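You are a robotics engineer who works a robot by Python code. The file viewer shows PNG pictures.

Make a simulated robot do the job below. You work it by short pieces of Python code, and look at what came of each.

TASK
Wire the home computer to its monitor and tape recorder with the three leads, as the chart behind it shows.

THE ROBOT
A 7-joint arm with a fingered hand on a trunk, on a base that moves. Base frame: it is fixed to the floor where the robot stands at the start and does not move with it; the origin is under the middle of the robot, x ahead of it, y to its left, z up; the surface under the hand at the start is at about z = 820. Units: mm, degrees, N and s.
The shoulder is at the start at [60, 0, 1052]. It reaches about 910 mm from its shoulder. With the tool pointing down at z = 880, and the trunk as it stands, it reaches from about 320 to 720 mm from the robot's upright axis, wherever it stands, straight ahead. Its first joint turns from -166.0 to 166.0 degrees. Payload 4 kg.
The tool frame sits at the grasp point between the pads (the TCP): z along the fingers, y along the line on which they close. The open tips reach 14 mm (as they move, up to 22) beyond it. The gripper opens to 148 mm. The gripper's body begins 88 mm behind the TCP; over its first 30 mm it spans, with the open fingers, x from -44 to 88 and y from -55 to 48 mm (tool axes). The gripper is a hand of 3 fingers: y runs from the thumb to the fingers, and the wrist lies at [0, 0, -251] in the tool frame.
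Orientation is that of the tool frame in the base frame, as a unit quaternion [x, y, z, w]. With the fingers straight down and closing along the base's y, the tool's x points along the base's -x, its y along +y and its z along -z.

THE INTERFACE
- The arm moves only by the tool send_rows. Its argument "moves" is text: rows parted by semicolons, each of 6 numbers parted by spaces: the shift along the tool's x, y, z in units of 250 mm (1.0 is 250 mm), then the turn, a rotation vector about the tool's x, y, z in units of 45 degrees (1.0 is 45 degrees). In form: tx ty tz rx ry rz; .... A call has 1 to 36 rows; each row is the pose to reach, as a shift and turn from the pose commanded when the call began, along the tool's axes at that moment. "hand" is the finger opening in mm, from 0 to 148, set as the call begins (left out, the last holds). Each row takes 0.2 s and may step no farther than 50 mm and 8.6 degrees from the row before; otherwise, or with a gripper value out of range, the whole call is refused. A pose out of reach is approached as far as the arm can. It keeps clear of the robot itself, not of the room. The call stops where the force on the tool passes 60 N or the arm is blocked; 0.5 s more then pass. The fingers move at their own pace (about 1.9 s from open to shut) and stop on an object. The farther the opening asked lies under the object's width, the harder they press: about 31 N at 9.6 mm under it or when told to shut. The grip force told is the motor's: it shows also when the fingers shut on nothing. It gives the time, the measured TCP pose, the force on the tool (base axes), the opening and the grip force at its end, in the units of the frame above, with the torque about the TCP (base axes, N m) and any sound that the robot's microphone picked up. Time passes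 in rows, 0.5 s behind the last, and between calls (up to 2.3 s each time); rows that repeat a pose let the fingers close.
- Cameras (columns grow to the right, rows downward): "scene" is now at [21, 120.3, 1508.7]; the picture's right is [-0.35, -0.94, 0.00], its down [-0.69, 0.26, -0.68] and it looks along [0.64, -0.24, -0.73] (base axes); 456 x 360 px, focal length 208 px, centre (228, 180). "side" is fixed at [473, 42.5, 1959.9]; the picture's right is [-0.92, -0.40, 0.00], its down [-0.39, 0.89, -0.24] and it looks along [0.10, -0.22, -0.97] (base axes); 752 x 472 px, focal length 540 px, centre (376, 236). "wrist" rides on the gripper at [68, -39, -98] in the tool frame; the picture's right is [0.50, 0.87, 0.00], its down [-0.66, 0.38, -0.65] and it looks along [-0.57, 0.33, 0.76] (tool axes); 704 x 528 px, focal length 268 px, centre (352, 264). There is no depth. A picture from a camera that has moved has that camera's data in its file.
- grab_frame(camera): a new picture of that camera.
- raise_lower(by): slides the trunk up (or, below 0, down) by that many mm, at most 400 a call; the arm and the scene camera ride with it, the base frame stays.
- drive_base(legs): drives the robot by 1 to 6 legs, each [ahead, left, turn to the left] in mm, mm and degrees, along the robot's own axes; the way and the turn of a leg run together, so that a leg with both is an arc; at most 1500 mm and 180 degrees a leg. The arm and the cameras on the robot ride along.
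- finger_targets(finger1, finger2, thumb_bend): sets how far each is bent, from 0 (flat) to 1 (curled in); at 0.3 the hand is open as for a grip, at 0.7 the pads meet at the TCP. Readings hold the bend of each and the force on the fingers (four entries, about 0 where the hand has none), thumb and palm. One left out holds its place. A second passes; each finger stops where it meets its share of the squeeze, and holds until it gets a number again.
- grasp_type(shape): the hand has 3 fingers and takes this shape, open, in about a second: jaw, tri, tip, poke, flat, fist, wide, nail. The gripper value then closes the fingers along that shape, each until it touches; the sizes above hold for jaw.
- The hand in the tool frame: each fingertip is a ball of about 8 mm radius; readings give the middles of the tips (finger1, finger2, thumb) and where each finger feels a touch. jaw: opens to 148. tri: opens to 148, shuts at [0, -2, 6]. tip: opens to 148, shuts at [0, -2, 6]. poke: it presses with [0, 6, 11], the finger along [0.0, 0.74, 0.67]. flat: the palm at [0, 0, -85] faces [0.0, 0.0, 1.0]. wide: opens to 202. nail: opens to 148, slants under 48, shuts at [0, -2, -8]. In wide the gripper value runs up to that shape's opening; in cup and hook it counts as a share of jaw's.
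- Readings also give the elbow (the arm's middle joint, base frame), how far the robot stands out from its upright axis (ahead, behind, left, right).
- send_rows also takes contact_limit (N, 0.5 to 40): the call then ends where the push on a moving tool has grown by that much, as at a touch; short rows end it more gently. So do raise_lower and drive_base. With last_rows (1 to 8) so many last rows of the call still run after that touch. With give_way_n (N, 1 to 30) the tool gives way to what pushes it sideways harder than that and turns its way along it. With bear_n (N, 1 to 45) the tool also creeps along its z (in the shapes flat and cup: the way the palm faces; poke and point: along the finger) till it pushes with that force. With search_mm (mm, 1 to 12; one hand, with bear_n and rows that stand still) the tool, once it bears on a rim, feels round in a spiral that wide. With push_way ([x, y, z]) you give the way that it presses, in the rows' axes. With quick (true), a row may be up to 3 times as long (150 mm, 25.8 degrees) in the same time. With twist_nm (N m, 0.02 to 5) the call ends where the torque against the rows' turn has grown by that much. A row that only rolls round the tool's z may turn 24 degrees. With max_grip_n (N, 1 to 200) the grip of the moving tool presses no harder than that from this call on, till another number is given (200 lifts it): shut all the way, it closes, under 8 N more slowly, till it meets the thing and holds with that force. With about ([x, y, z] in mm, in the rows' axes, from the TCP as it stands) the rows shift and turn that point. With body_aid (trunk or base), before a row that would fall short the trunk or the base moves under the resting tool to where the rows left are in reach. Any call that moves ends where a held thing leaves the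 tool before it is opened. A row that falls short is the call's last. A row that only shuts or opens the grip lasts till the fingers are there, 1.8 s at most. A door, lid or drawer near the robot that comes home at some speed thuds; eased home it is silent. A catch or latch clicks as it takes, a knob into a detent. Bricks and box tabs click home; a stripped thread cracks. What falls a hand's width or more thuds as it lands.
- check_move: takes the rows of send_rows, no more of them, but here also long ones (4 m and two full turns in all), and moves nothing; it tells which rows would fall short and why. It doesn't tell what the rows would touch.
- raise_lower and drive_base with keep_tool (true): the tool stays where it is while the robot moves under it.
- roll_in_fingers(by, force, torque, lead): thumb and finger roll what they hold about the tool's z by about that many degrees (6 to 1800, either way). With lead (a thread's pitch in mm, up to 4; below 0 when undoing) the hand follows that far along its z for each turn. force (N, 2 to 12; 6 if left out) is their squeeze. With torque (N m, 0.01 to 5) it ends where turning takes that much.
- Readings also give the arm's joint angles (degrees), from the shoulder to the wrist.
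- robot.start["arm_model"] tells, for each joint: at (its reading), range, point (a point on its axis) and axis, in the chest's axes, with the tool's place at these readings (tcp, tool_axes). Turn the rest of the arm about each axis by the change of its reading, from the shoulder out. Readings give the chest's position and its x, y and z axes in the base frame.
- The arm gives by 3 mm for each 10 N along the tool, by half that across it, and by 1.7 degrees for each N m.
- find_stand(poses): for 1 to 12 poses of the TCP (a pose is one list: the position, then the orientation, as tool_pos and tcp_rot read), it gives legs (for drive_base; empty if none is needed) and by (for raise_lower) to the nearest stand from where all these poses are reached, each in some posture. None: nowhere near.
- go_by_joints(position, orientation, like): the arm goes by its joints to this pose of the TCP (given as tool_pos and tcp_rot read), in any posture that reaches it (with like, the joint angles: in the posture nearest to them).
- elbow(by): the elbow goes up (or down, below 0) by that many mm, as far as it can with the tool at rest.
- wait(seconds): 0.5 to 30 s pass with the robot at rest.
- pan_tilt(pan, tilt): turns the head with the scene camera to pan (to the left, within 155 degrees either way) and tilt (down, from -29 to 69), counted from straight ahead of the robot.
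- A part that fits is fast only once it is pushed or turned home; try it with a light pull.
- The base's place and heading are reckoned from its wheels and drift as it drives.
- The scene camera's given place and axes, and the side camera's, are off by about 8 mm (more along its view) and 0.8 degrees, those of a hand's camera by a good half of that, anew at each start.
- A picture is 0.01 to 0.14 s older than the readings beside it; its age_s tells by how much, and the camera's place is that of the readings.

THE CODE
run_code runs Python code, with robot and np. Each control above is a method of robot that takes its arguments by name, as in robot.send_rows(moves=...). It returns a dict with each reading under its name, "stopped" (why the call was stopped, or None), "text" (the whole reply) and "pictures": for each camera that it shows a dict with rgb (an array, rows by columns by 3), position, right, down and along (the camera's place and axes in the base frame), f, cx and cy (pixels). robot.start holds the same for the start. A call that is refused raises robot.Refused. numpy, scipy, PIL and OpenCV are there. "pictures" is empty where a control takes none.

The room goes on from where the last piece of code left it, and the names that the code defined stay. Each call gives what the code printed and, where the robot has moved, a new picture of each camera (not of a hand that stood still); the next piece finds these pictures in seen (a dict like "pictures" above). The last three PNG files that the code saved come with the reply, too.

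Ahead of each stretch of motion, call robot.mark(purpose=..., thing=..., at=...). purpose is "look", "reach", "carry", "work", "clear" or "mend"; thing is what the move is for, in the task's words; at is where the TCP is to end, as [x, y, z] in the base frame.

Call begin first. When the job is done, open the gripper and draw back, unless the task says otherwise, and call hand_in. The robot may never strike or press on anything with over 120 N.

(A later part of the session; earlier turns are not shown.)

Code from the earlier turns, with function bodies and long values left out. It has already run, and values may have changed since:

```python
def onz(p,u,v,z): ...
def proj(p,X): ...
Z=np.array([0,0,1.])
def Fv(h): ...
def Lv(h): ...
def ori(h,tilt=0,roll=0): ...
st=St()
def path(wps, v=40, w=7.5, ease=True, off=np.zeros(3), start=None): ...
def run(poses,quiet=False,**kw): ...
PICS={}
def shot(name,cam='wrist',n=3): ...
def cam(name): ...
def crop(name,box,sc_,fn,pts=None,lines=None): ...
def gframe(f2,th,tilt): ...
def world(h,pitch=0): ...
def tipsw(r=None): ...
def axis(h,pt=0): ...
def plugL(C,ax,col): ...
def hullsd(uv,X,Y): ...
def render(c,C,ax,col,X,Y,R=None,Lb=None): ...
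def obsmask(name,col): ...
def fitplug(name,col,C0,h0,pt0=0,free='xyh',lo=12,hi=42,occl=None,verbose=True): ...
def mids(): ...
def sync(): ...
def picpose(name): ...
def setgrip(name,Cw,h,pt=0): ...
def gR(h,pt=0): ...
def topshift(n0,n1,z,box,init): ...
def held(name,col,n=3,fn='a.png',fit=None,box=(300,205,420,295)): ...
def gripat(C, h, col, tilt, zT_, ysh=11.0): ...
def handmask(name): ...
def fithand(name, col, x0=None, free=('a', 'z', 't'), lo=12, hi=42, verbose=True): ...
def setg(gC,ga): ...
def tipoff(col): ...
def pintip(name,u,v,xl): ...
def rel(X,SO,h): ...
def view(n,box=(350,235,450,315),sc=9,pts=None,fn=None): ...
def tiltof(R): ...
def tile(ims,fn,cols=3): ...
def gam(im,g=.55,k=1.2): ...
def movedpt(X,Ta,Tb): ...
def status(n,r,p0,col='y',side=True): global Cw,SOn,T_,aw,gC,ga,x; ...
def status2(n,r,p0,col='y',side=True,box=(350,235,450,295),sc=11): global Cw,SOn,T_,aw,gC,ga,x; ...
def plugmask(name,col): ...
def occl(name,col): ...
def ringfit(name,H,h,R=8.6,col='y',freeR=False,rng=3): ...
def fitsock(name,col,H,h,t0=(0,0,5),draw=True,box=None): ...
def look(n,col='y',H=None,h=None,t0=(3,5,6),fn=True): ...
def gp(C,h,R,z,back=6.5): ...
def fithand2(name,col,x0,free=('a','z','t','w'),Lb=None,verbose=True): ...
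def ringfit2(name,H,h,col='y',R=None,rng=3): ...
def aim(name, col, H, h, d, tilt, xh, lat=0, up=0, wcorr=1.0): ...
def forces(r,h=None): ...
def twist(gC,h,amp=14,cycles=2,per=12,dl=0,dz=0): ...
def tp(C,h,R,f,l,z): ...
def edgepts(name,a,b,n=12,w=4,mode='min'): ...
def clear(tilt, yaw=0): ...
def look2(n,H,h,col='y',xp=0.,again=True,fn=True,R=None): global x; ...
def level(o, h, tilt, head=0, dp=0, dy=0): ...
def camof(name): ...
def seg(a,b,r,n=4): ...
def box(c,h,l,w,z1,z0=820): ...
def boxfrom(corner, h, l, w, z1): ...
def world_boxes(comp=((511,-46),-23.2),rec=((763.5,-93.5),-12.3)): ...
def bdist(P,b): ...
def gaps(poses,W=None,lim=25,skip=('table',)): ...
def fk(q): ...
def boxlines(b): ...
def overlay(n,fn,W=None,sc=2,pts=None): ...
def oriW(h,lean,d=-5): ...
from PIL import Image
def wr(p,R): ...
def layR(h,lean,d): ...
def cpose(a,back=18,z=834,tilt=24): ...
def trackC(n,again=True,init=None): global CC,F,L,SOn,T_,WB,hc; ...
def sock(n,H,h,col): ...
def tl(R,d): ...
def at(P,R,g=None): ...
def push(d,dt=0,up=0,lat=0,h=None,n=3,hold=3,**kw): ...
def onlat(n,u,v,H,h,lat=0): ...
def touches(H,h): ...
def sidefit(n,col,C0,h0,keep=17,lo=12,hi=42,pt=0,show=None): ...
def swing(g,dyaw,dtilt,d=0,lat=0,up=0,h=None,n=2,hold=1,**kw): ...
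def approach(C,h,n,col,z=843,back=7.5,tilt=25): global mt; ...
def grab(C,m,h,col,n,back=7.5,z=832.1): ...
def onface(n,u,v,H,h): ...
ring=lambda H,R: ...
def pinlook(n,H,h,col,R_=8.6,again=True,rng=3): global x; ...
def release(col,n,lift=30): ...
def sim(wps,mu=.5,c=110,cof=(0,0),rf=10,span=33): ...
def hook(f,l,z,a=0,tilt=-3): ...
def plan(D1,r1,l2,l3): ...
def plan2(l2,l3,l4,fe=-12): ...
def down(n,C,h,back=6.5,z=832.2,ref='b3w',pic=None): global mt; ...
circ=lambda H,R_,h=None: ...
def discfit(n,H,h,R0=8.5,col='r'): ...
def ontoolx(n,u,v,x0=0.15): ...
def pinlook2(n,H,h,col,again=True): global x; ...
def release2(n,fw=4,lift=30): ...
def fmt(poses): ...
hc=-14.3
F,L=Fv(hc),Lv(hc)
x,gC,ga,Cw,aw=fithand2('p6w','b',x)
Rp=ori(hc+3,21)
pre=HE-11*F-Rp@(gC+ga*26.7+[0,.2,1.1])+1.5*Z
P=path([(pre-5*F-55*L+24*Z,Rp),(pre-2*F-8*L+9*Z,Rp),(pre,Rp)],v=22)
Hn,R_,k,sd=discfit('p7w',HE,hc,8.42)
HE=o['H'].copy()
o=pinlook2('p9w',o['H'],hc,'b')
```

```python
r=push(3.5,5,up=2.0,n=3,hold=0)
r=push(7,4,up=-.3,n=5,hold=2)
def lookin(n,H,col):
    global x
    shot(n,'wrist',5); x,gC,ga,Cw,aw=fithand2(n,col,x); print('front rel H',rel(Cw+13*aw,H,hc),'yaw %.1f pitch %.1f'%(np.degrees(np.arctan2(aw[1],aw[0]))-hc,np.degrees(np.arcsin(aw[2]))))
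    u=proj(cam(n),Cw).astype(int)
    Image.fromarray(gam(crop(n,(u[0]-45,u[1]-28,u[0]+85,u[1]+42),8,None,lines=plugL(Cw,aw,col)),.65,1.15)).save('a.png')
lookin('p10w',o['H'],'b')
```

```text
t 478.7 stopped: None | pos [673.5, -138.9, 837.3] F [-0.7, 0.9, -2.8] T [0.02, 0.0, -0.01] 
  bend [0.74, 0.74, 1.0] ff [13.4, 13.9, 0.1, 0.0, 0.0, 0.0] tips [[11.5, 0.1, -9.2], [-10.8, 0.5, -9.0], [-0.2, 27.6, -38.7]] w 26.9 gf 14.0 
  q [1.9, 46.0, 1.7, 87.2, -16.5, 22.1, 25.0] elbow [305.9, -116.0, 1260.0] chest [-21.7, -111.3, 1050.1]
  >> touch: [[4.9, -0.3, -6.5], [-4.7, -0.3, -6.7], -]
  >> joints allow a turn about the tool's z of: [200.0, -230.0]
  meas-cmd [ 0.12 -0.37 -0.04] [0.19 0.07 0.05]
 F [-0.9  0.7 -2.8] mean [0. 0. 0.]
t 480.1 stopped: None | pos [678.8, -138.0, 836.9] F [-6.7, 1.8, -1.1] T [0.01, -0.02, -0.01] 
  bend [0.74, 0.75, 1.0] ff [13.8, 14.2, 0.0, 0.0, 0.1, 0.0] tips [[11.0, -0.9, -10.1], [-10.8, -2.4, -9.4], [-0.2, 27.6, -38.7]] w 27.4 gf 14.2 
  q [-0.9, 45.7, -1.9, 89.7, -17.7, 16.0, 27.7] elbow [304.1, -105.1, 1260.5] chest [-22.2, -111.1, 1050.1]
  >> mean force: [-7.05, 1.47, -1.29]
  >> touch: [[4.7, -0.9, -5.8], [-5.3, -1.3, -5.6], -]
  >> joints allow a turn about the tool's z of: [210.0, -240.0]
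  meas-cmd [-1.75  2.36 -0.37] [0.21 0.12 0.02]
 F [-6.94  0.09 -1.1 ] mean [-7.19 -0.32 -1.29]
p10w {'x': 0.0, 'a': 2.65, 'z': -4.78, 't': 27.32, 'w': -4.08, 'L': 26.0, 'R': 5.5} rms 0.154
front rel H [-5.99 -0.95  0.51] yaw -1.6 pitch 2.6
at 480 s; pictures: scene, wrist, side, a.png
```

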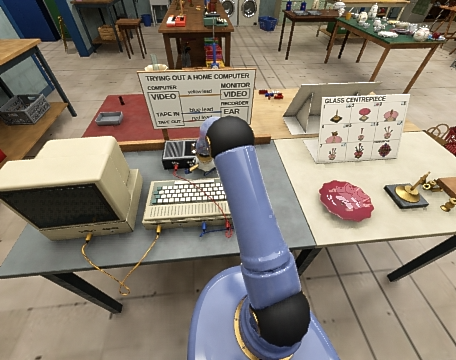

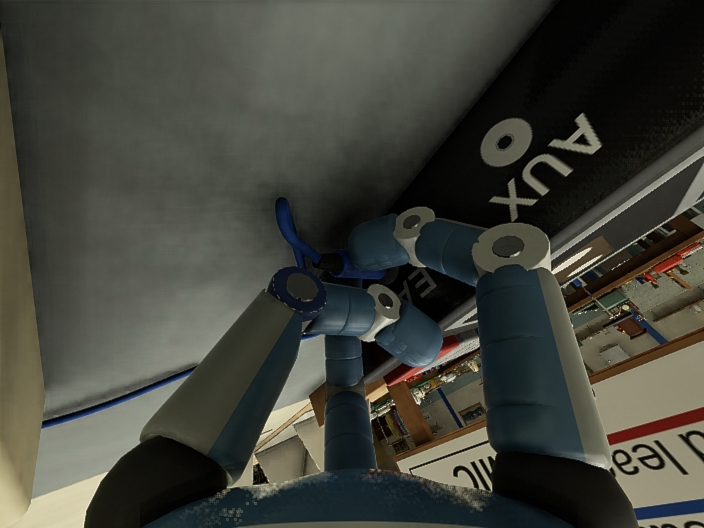

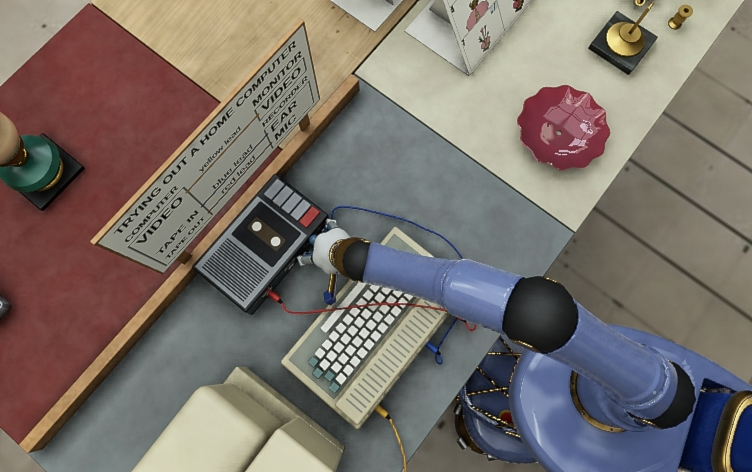

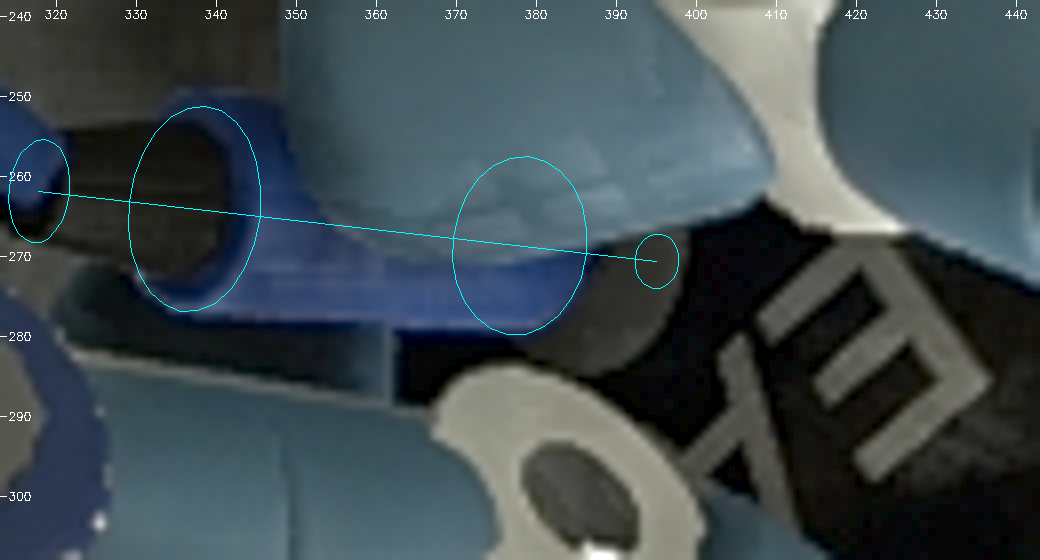

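```python
r=push(11,6,up=-.8,lat=-.2,n=9,hold=3)
lookin('p11w',o['H'],'b')
```

```text
t 482.6 stopped: None | pos [686.6, -142.4, 836.7] F [-13.4, 3.5, 0.0] T [-0.02, -0.04, -0.08] 
  bend [0.75, 0.75, 1.0] ff [15.5, 17.3, 0.1, 0.0, 0.3, 0.0] tips [[10.8, -3.5, -11.5], [-11.1, -4.8, -11.4], [0.2, 28.4, -39.8]] w 28.4 gf 16.9 
  q [-6.4, 46.1, -9.2, 93.0, -18.4, 6.6, 31.6] elbow [304.9, -84.4, 1260.6] chest [-22.6, -111.9, 1050.1]
  >> mean force: [-12.28, 3.15, -0.43]
  >> touch: [[6.5, -2.9, -8.7], [-4.7, -4.5, -8.3], [-0.3, 31.2, -31.5]]
  >> joints allow a turn about the tool's z of: [220.0, -250.0]
  >> heard: snap
  meas-cmd [-4.99  0.98 -0.19] [-0.03  0.06  0.05]
 F [-13.85   0.08   0.  ] mean [-12.68   0.02  -0.43]
p11w {'x': 0.0, 'a': 0.14, 'z': -6.15, 't': 34.05, 'w': -2.97, 'L': 26.0, 'R': 5.5} rms 0.175
front rel H [0.09 0.75 1.2 ] yaw -0.4 pitch 2.0
at 483 s; pictures: scene, wrist, side, a.png
```

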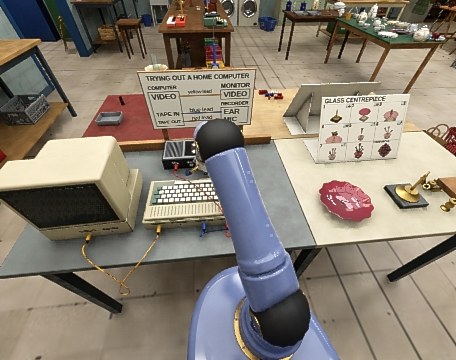

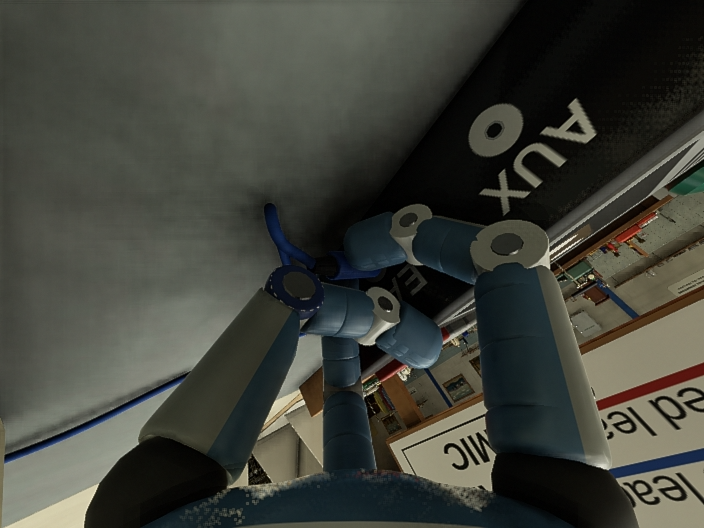

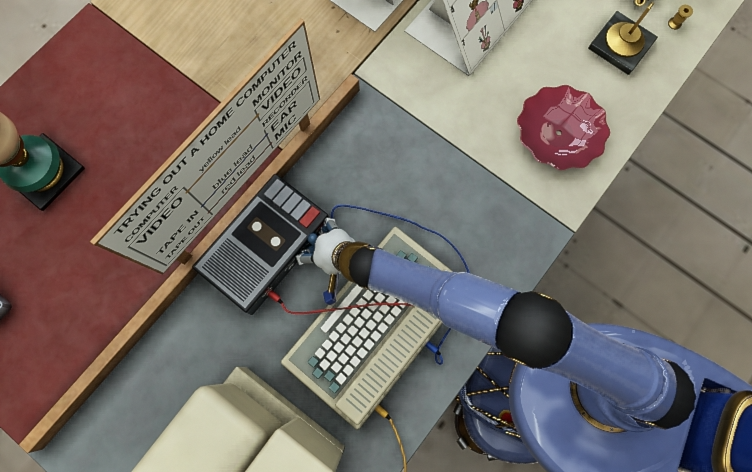

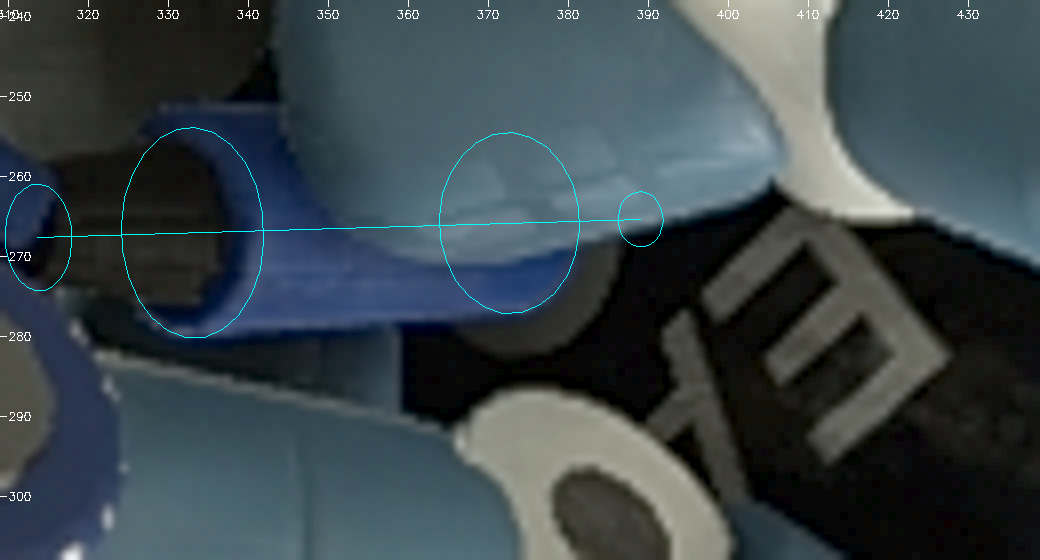

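```python
r=push(-14.5,-2,up=-.3,n=4,hold=3)
lookin('p12w',o['H'],'b')
```

```text
t 484.1 stopped: None | pos [680.0, -140.0, 837.6] F [5.0, -0.6, -0.5] T [0.0, 0.06, 0.0] 
  bend [0.73, 0.73, 1.0] ff [14.0, 13.6, 0.0, 0.0, 0.1, 0.0] tips [[10.7, 2.6, -7.6], [-11.2, 2.0, -8.9], [-0.3, 28.1, -37.6]] w 26.4 gf 13.8 
  q [-4.7, 45.0, -6.8, 93.7, -18.3, 8.8, 30.5] elbow [300.9, -91.9, 1261.5] chest [-20.4, -110.7, 1049.1]
  >> mean force: [5.03, -0.02, -0.53]
  >> touch: [[6.2, 2.5, -5.1], [-5.0, 3.0, -4.8], -]
  >> joints allow a turn about the tool's z of: [220.0, -250.0]
  meas-cmd [ 2.63 -0.25  1.28] [0.28 0.17 0.06]
 F [ 4.99  0.65 -0.5 ] mean [ 4.88  1.22 -0.53]
p12w {'x': 0.0, 'a': 7.28, 'z': -2.51, 't': 32.49, 'w': -3.84, 'L': 26.0, 'R': 5.5} rms 0.202
front rel H [ 0.62 -1.57  1.82] yaw -1.3 pitch 1.4
at 484 s; pictures: scene, wrist, side, a.png
```

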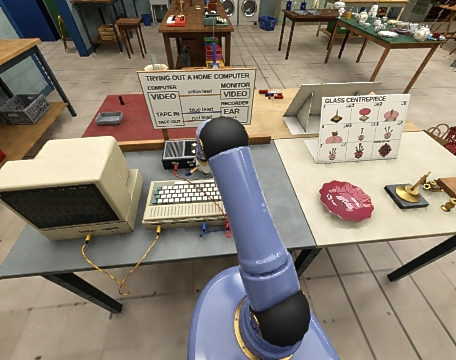

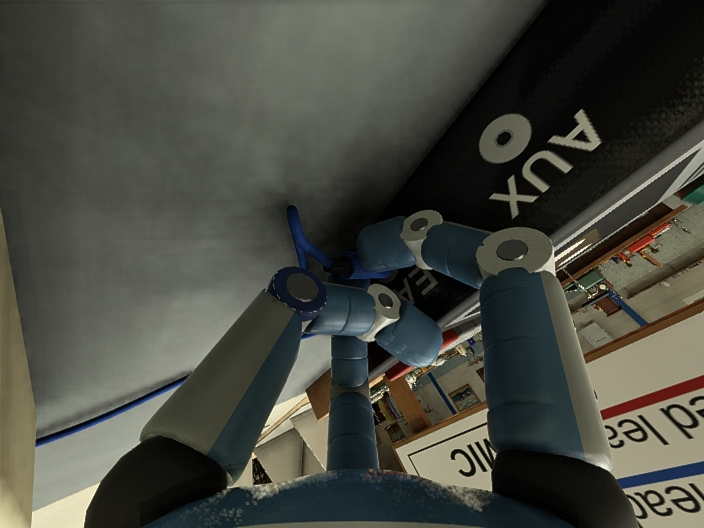

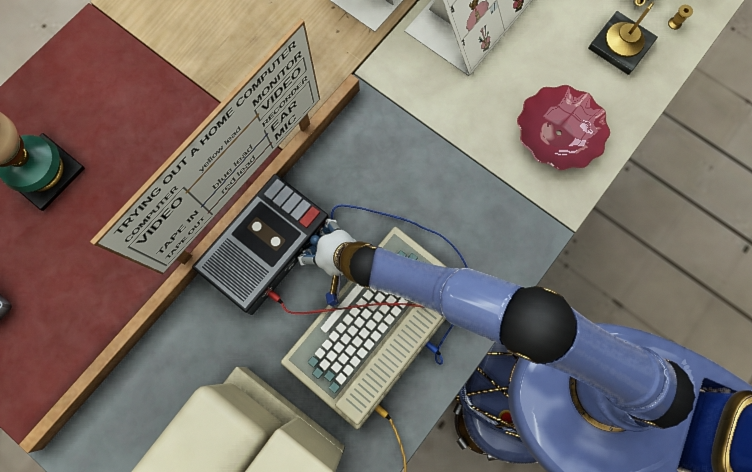

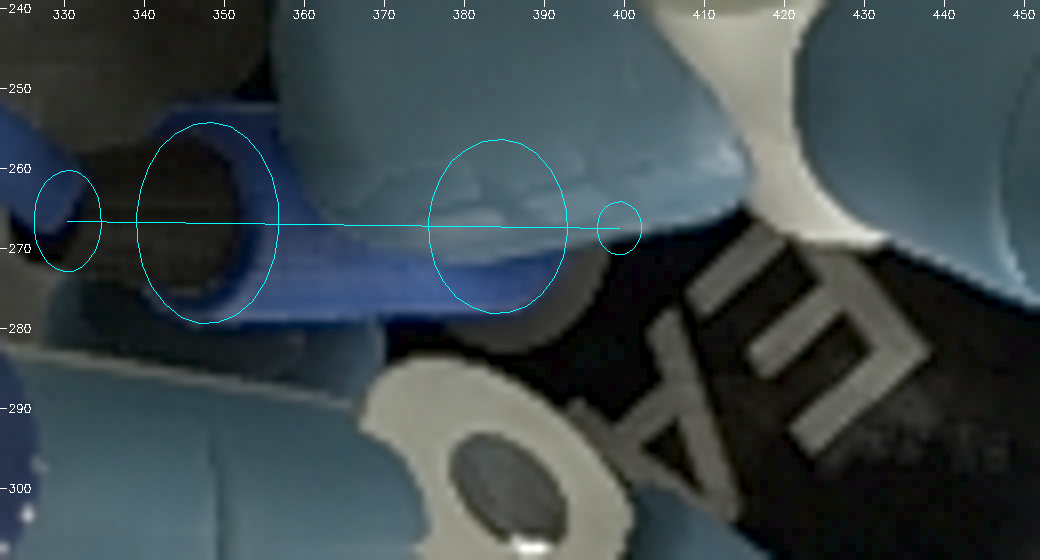

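```python
robot.mark(purpose='clear',thing='blue lead plug in EAR',at=[640,-140,925])
release2('p13w',fw=4); sync()
R0=st.R.copy(); p0=st.p.copy()
P=path([(p0-14*F+35*Z,R0),(p0-37*F+75*Z,ori(-14.3,29))],v=30); print(gaps(P,lim=25)); r=run(P,quiet=True)
shot('p14w','wrist',5); u=proj(cam('p14w'),HE).astype(int)
Image.fromarray(gam(crop('p14w',(u[0]-70,u[1]-40,u[0]+50,u[1]+50),9,None),.6,1.15)).save('b.png')
shot('p14s','side',5)
```

```text
t 484.9 stopped: None | pos [681.4, -139.1, 836.3] F [0.3, -0.1, 1.9] T [0.01, 0.03, 0.03] 
  bend [0.73, 0.73, 1.0] ff [7.7, 8.0, 0.0, 0.1, 0.0, 0.0] tips [[11.4, 1.2, -7.8], [-11.2, 2.0, -8.9], [-0.3, 28.1, -37.6]] w 26.4 gf 7.8 
  q [-4.4, 45.2, -6.6, 93.2, -18.3, 9.2, 30.4] elbow [299.5, -94.6, 1260.9] chest [-22.4, -110.3, 1049.4]
  >> mean force: [-0.29, 0.39, 1.4]
  >> touch: [[6.5, 2.5, -6.8], [-5.6, 1.5, -5.9], -]
  >> joints allow a turn about the tool's z of: [220.0, -250.0]
  meas-cmd [ 0.11  1.45 -0.02] [ 0.37  0.06 -0.  ]
t 486.5 stopped: stopped in row 6: the held thing left the tool; the commanded pose is now the measured one | pos [675.2, -136.3, 852.2] F [0.1, -0.2, 0.3] T [0.0, 0.0, 0.01] 
  bend [0.74, 0.75, 0.99] ff [0.1, 0.0, 0.1, 0.1, 0.0, 0.1] tips [[8.5, 3.5, -8.4], [-7.3, 2.4, -9.5], [0.8, 25.7, -36.8]] w 22.8 gf 0.0 
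  q [-4.8, 42.7, -6.7, 95.0, -18.1, 9.9, 30.2] elbow [294.6, -91.7, 1274.2] chest [-22.1, -110.4, 1049.4]
  >> joints allow a turn about the tool's z of: [220.0, -240.0]
  >> stopped in row 6: the held thing left the tool; the commanded pose is now the measured one
  meas-cmd [0. 0. 0.] [0. 0. 0.]
 F [ 0.14 -0.18  0.3 ] mean [0. 0. 0.]
{('f1', 'rec'): (10.8, 0), ('f2', 'rec'): (8.0, 0), ('th', 'rec'): (21.0, 0)}
at 488 s; pictures: scene, wrist, side, b.png
```

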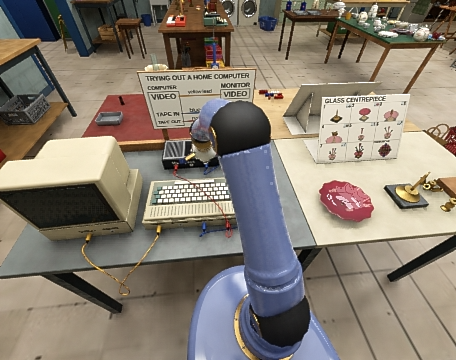

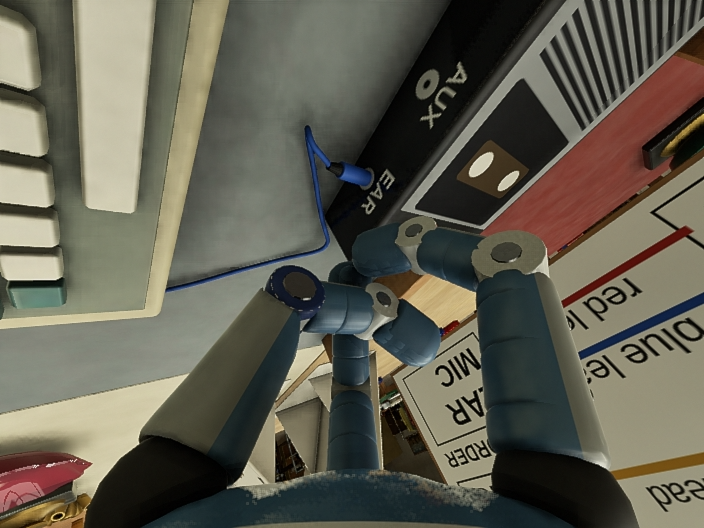

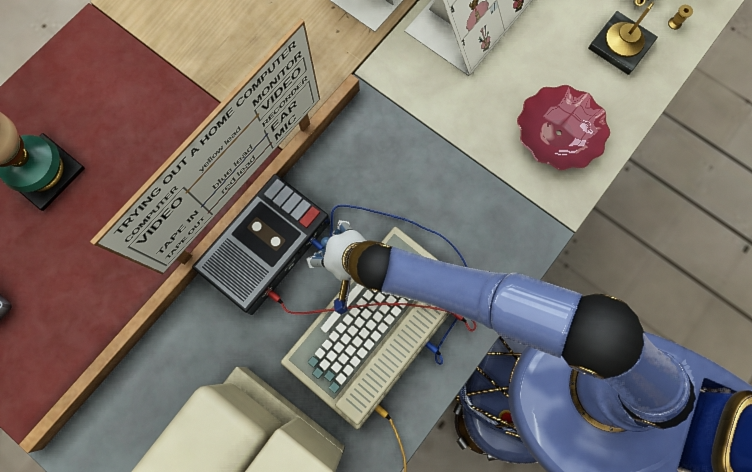

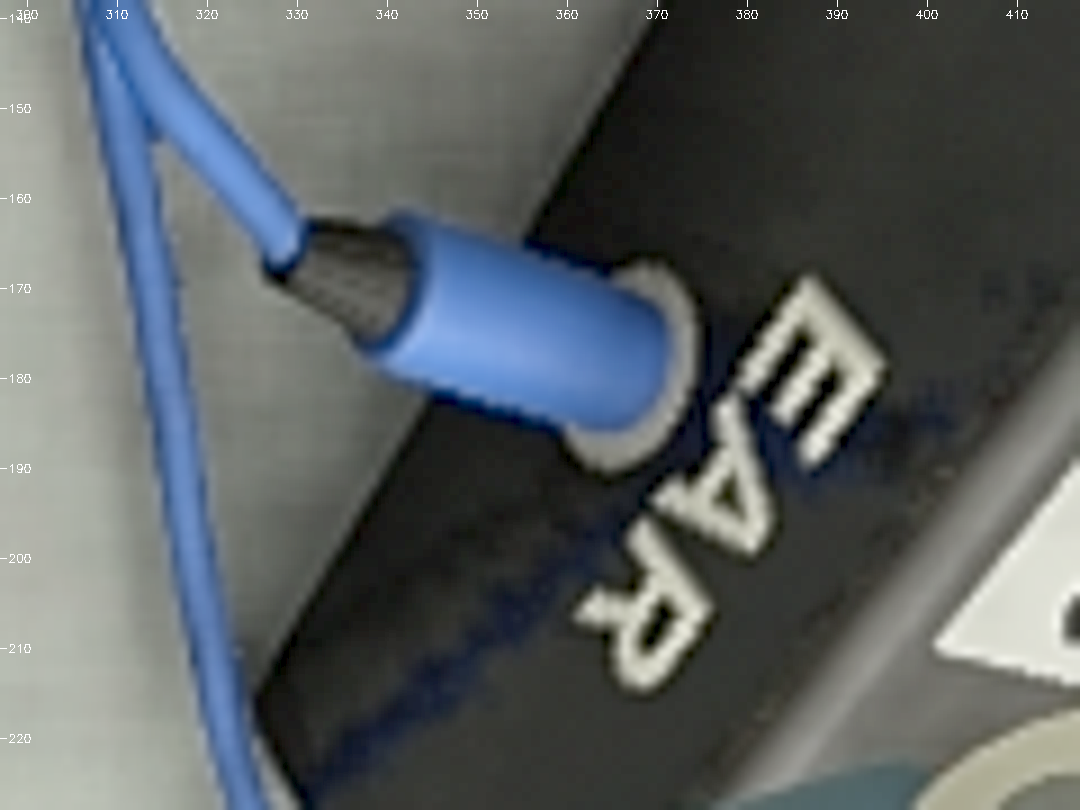

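```python
T,dh=topshift('0side','p0s',880,(470,620,-120,80),(-41,8,2)) ; 
T,dh=topshift('0side','p6s',880,(470,620,-120,80),(-41,8,2)); c0=np.array([533.5,-49.5,880]); print('computer',T(c0)-c0,np.linalg.norm(T(c0)-c0),dh)
for a in (-98,98):
    for b in (-178,178):
        X=c0+a*Fv(-17.6)+b*Lv(-17.6); print('  corner',a,b,np.round(T(X)-X,1),round(float(np.linalg.norm(T(X)-X)),1))
T2,dh2=topshift('0side','p14s',881,(700,800,-170,20),(35,-5,0.5)); c1=np.array([750,-88,881.]); print('recorder',T2(c1)-c1,np.linalg.norm(T2(c1)-c1),dh2)
a=PICS['0side']['rgb']; b=PICS['p14s']['rgb']; Image.fromarray(np.vstack([a,b])).resize((1128,1416),Image.BICUBIC).save('a.png')
Image.fromarray(((a.astype(float)+b)/2).astype(np.uint8)).resize((1504,944),Image.BICUBIC).save('b.png')
```

```text
shift [-41.32  10.64   2.12] err 0.667
shift [-41.32  10.77   2.13] err 0.073
computer [-40.21  10.36  -0.  ] 41.52699568195992 2.1289324760337776
  corner -98 -178 [-34.9   5.   -0. ] 35.3
  corner -98 178 [-47.6   8.8  -0. ] 48.4
  corner 98 -178 [-32.8  12.   -0. ] 35.0
  corner 98 178 [-45.5  15.7  -0. ] 48.2
shift [37.06 -5.34 -0.37] err 0.02
recorder [36.97 -5.34 -0.  ] 37.3572483937222 -0.37329244194240574
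at 488 s; pictures: a.png, b.png
```

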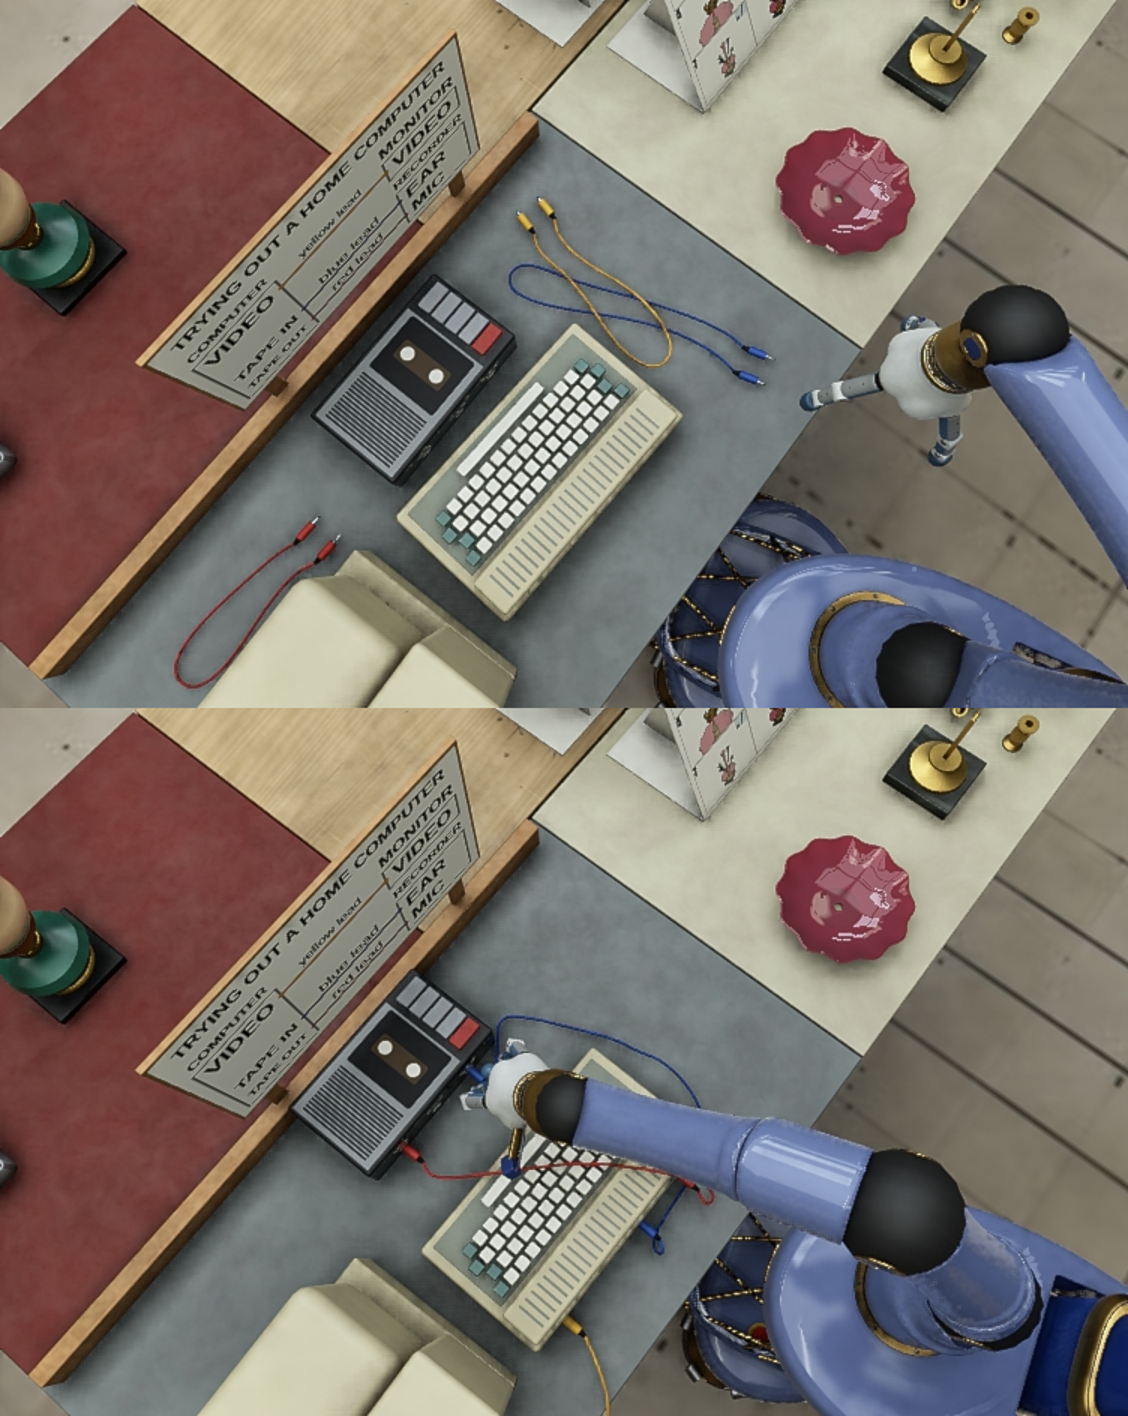

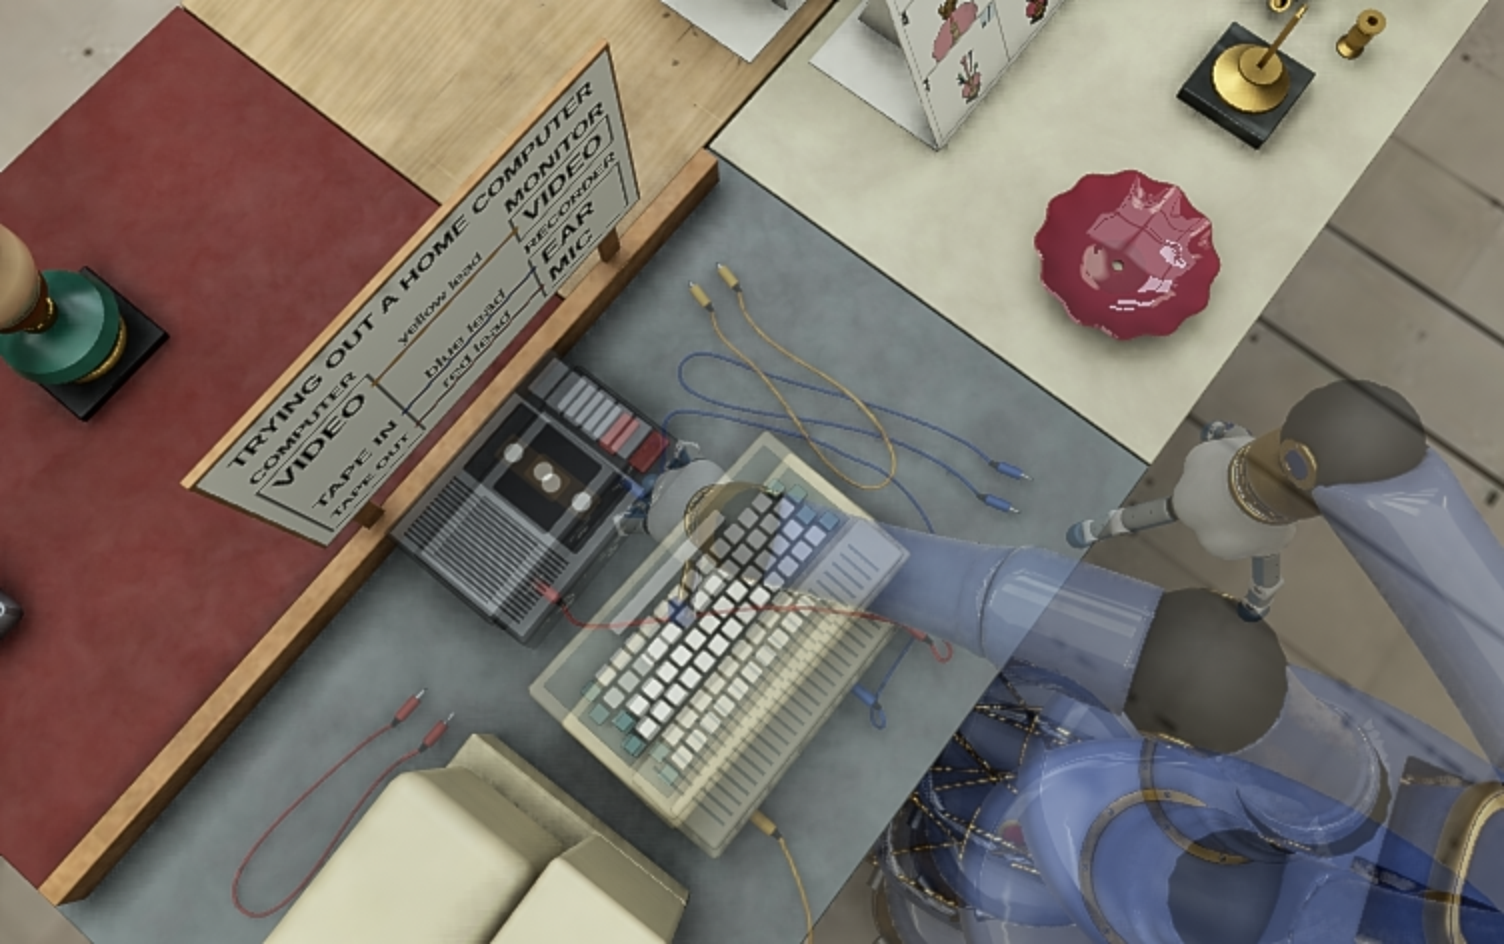

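```python
hq=-15.5; Cq=np.array([498.,-36.5,0]); Fq,Lq=Fv(hq),Lv(hq)
Rq=ori(-17,24); face=Cq-98*Fq+20*Lq; a0=face-32*Fq; a0[2]=839
robot.mark(purpose='reach',thing='home computer, to slide it back to its place',at=[float(v) for v in np.round(a0)])
P=path([(np.array([560,-85,950.]),ori(-15,26)),(np.array([420,0,945.]),ori(-17,22)),(np.r_[a0[:2]-2*Fq[:2],895],Rq)],v=40)
print(len(P),[wr(p,R)[1] for p,R in P],wr(a0,Rq),gaps(P+[(a0,Rq)],lim=30)); t=robot.check_move(moves=fmt(P+[(a0,Rq)]))['text']; print(t)
if t.startswith('every row'):
    r=run(P,max_grip_n=30); shot('q0w','wrist',4)
    Image.fromarray(gam(crop('q0w',(0,0,704,528),2,None,pts=[np.r_[face[:2],843],np.r_[face[:2],820],np.r_[face[:2],871]]),.8,1.05)).save('a.png')
```

```text
11 [486, 470, 449, 427, 404, 384, 365, 350, 327, 306, 298] (array([ 280.,   47., 1068.]), 290) {('f1', 'comprear'): (11.2, 11), ('f2', 'comprear'): (12.7, 11), ('f1', 'comp'): (9.2, 11), ('f2', 'comp'): (10.7, 11), ('th', 'comp'): (18.1, 11), ('th', 'comprear'): (15.6, 11)}
every row is in reach
fingertips at the last pose, as now bent (base frame): [[379.0, 24.0, 849.0], [373.0, 9.0, 848.0], [386.0, 14.0, 885.0]]
t 490.7 stopped: None | pos [375.8, 17.9, 895.8] F [0.2, -0.5, 0.0] T [0.0, -0.01, 0.01] 
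  bend [0.74, 0.75, 1.0] ff [0.0, 0.1, 0.0, 0.0, 0.0, 0.0] tips [[8.5, 3.5, -8.4], [-7.3, 2.4, -9.5], [0.1, 28.5, -37.3]] w 25.1 gf 0.0 
  q [-39.1, 8.3, -6.5, 139.4, -47.2, 23.8, 92.3] elbow [103.6, -61.4, 1376.3] chest [-22.3, -110.3, 1049.4]
  >> joints allow a turn about the tool's z of: [80.0, -270.0]
  meas-cmd [-0.35 -0.15  0.8 ] [-0.17  0.25 -0.01]
at 491 s; pictures: scene, wrist, side, a.png
```

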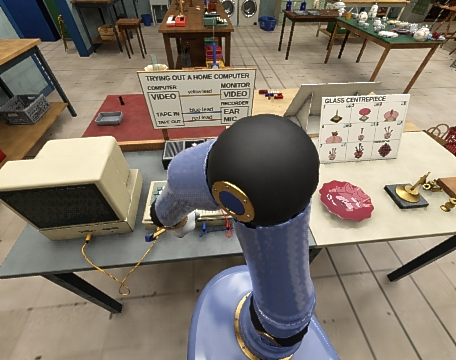

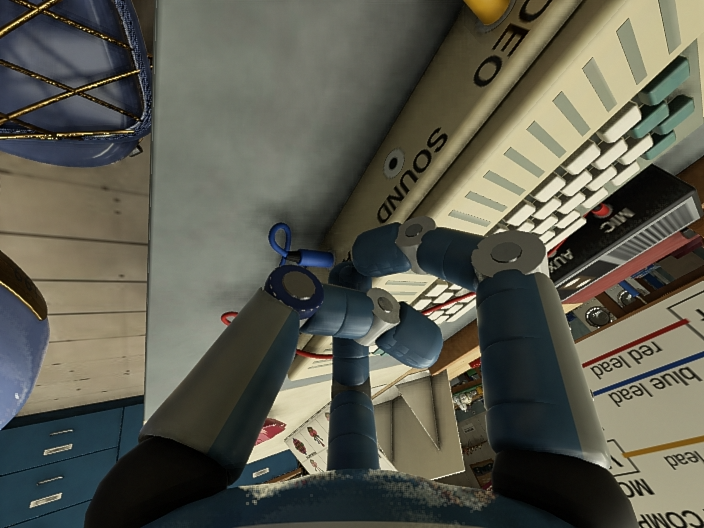

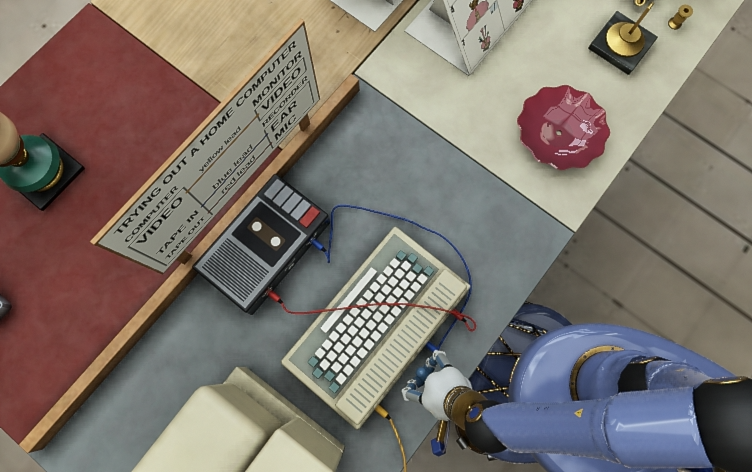

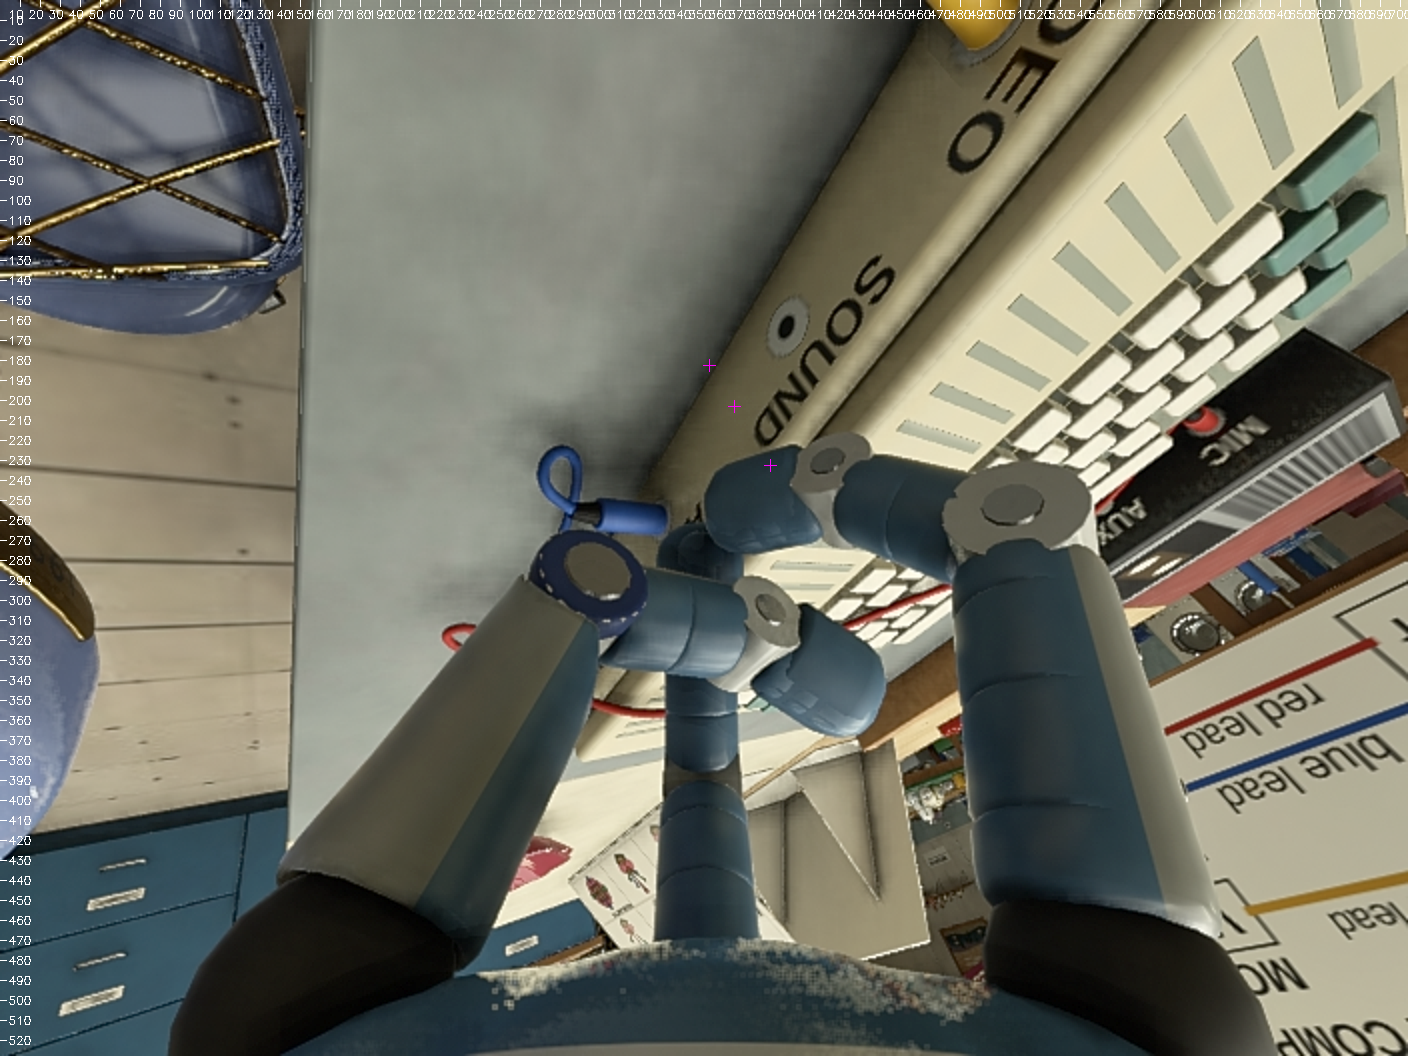

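```python
f3=np.r_[face[:2],843]; c=cam('q0w')
S=onz(c,393.5,163,843); B=onz(c,329,259,843); print('SOUND',rel(S,f3,hq),'TAPE IN',rel(B,f3,hq))
assert rel(B,f3,hq)[1]<-50 and abs(rel(S,f3,hq)[0])<7
robot.mark(purpose='work',thing='slide the home computer back toward its place',at=[float(v) for v in np.round(a0+45*Fv(-14.5))])
a1=a0+3*Fq
P=path([(a0+12*Z,Rq),(a1,Rq)],v=22,ease=False); run(P,quiet=True)
e=a1+42*Fv(-14.5); P=path([(e,Rq)],v=5,ease=False); r=run(P+[P[-1]],contact_limit=28); forces(r,hq)
shot('q1s','side',5); T,dh=topshift('0side','q1s',880,(470,620,-120,80),(-16,4,1)); print('computer',T(c0)-c0,np.linalg.norm(T(c0)-c0),dh)
```

```text
SOUND [ 0.21 29.94  0.  ] TAPE IN [ -1.14 -54.91   0.  ]
t 494.1 stopped: None | pos [419.3, 5.9, 841.1] F [-6.5, 2.3, 1.5] T [-0.14, -0.26, -0.03] 
  bend [0.75, 0.75, 1.0] ff [3.3, 4.2, 0.0, 0.0, 0.0, 0.0] tips [[7.6, 0.2, -10.4], [-8.1, 0.3, -10.2], [-0.7, 28.1, -38.4]] w 27.0 gf 4.0 
  q [-38.3, 21.8, -12.5, 135.0, -62.8, 13.7, 104.8] elbow [167.4, -17.6, 1346.2] chest [-22.9, -110.1, 1049.4]
  >> touch: [[34.7, 24.6, -21.6], [-36.6, 24.3, -22.9], -]
  >> joints allow a turn about the tool's z of: [200.0, -290.0]
  meas-cmd [-2.33 -0.3   2.1 ] [-0.22 -0.06 -0.  ]
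 F [-6.88  0.48  1.5 ] mean [0. 0. 0.]
shift [-17.97   1.76   0.36] err 0.08
computer [-17.78   1.69   0.  ] 17.859699379761977 0.3622134200828533
at 494 s; pictures: scene, wrist, side
```

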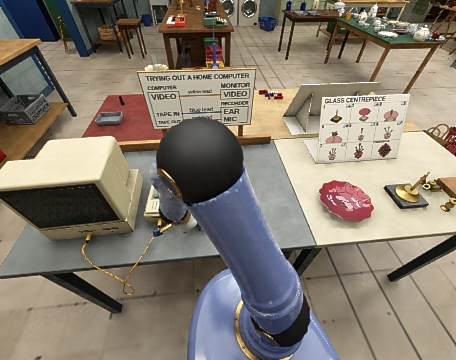

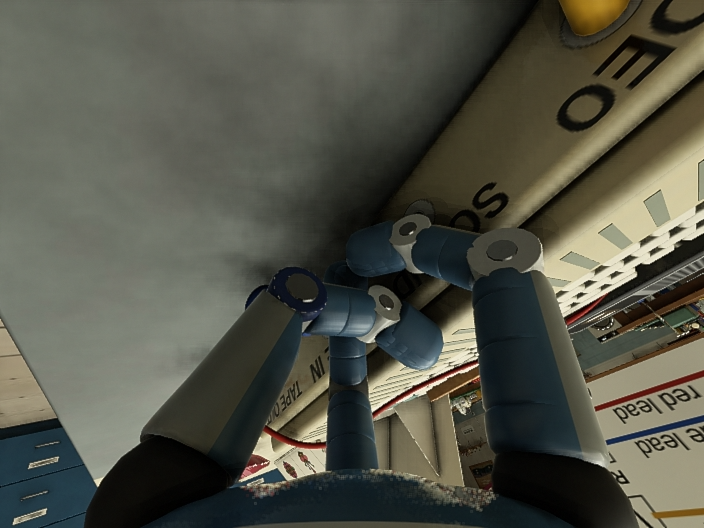

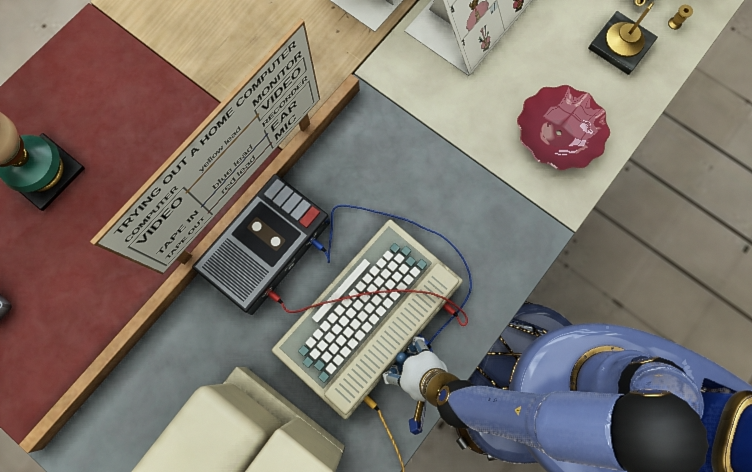

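```python
robot.mark(purpose='clear',thing='draw back from the wired computer',at=[300,-290,1060])
sync(); p0=st.p.copy(); R0=st.R.copy()
P=path([(p0-22*Fq+8*Z,R0),(p0-48*Fq+60*Z,ori(-17,21)),(np.array([372,-20,975.]),ori(-14,18))],v=30); print([wr(p,R)[1] for p,R in P],gaps(P[2:],lim=20)); r=run(P)
if r['stopped']: print('stopped early')
shot('q2w','wrist',5); Image.fromarray(gam(crop('q2w',(150,0,560,330),3,None),.8,1.05)).save('a.png')
```

```text
[314, 304, 301, 307, 313, 319, 324, 326] {('f1', 'comprear'): (11.2, 0), ('f2', 'comprear'): (12.7, 0)}
t 495.1 stopped: stopped in row 3: the held thing left the tool; the commanded pose is now the measured one | pos [408.8, 7.4, 844.3] F [0.4, -0.3, -0.7] T [0.02, -0.03, 0.04] 
  bend [0.75, 0.74, 1.0] ff [0.0, 0.0, 0.0, 0.1, 0.0, 0.0] tips [[7.8, 1.7, -8.8], [-8.9, 2.6, -8.4], [-0.7, 28.1, -38.4]] w 26.1 gf 0.1 
  q [-39.1, 20.1, -12.1, 136.6, -61.9, 14.4, 104.8] elbow [160.4, -21.5, 1350.4] chest [-22.8, -110.4, 1049.4]
  >> joints allow a turn about the tool's z of: [200.0, -290.0]
  >> stopped in row 3: the held thing left the tool; the commanded pose is now the measured one
  meas-cmd [0. 0. 0.] [0. 0. 0.]
stopped early
at 495 s; pictures: scene, wrist, side, a.png
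```

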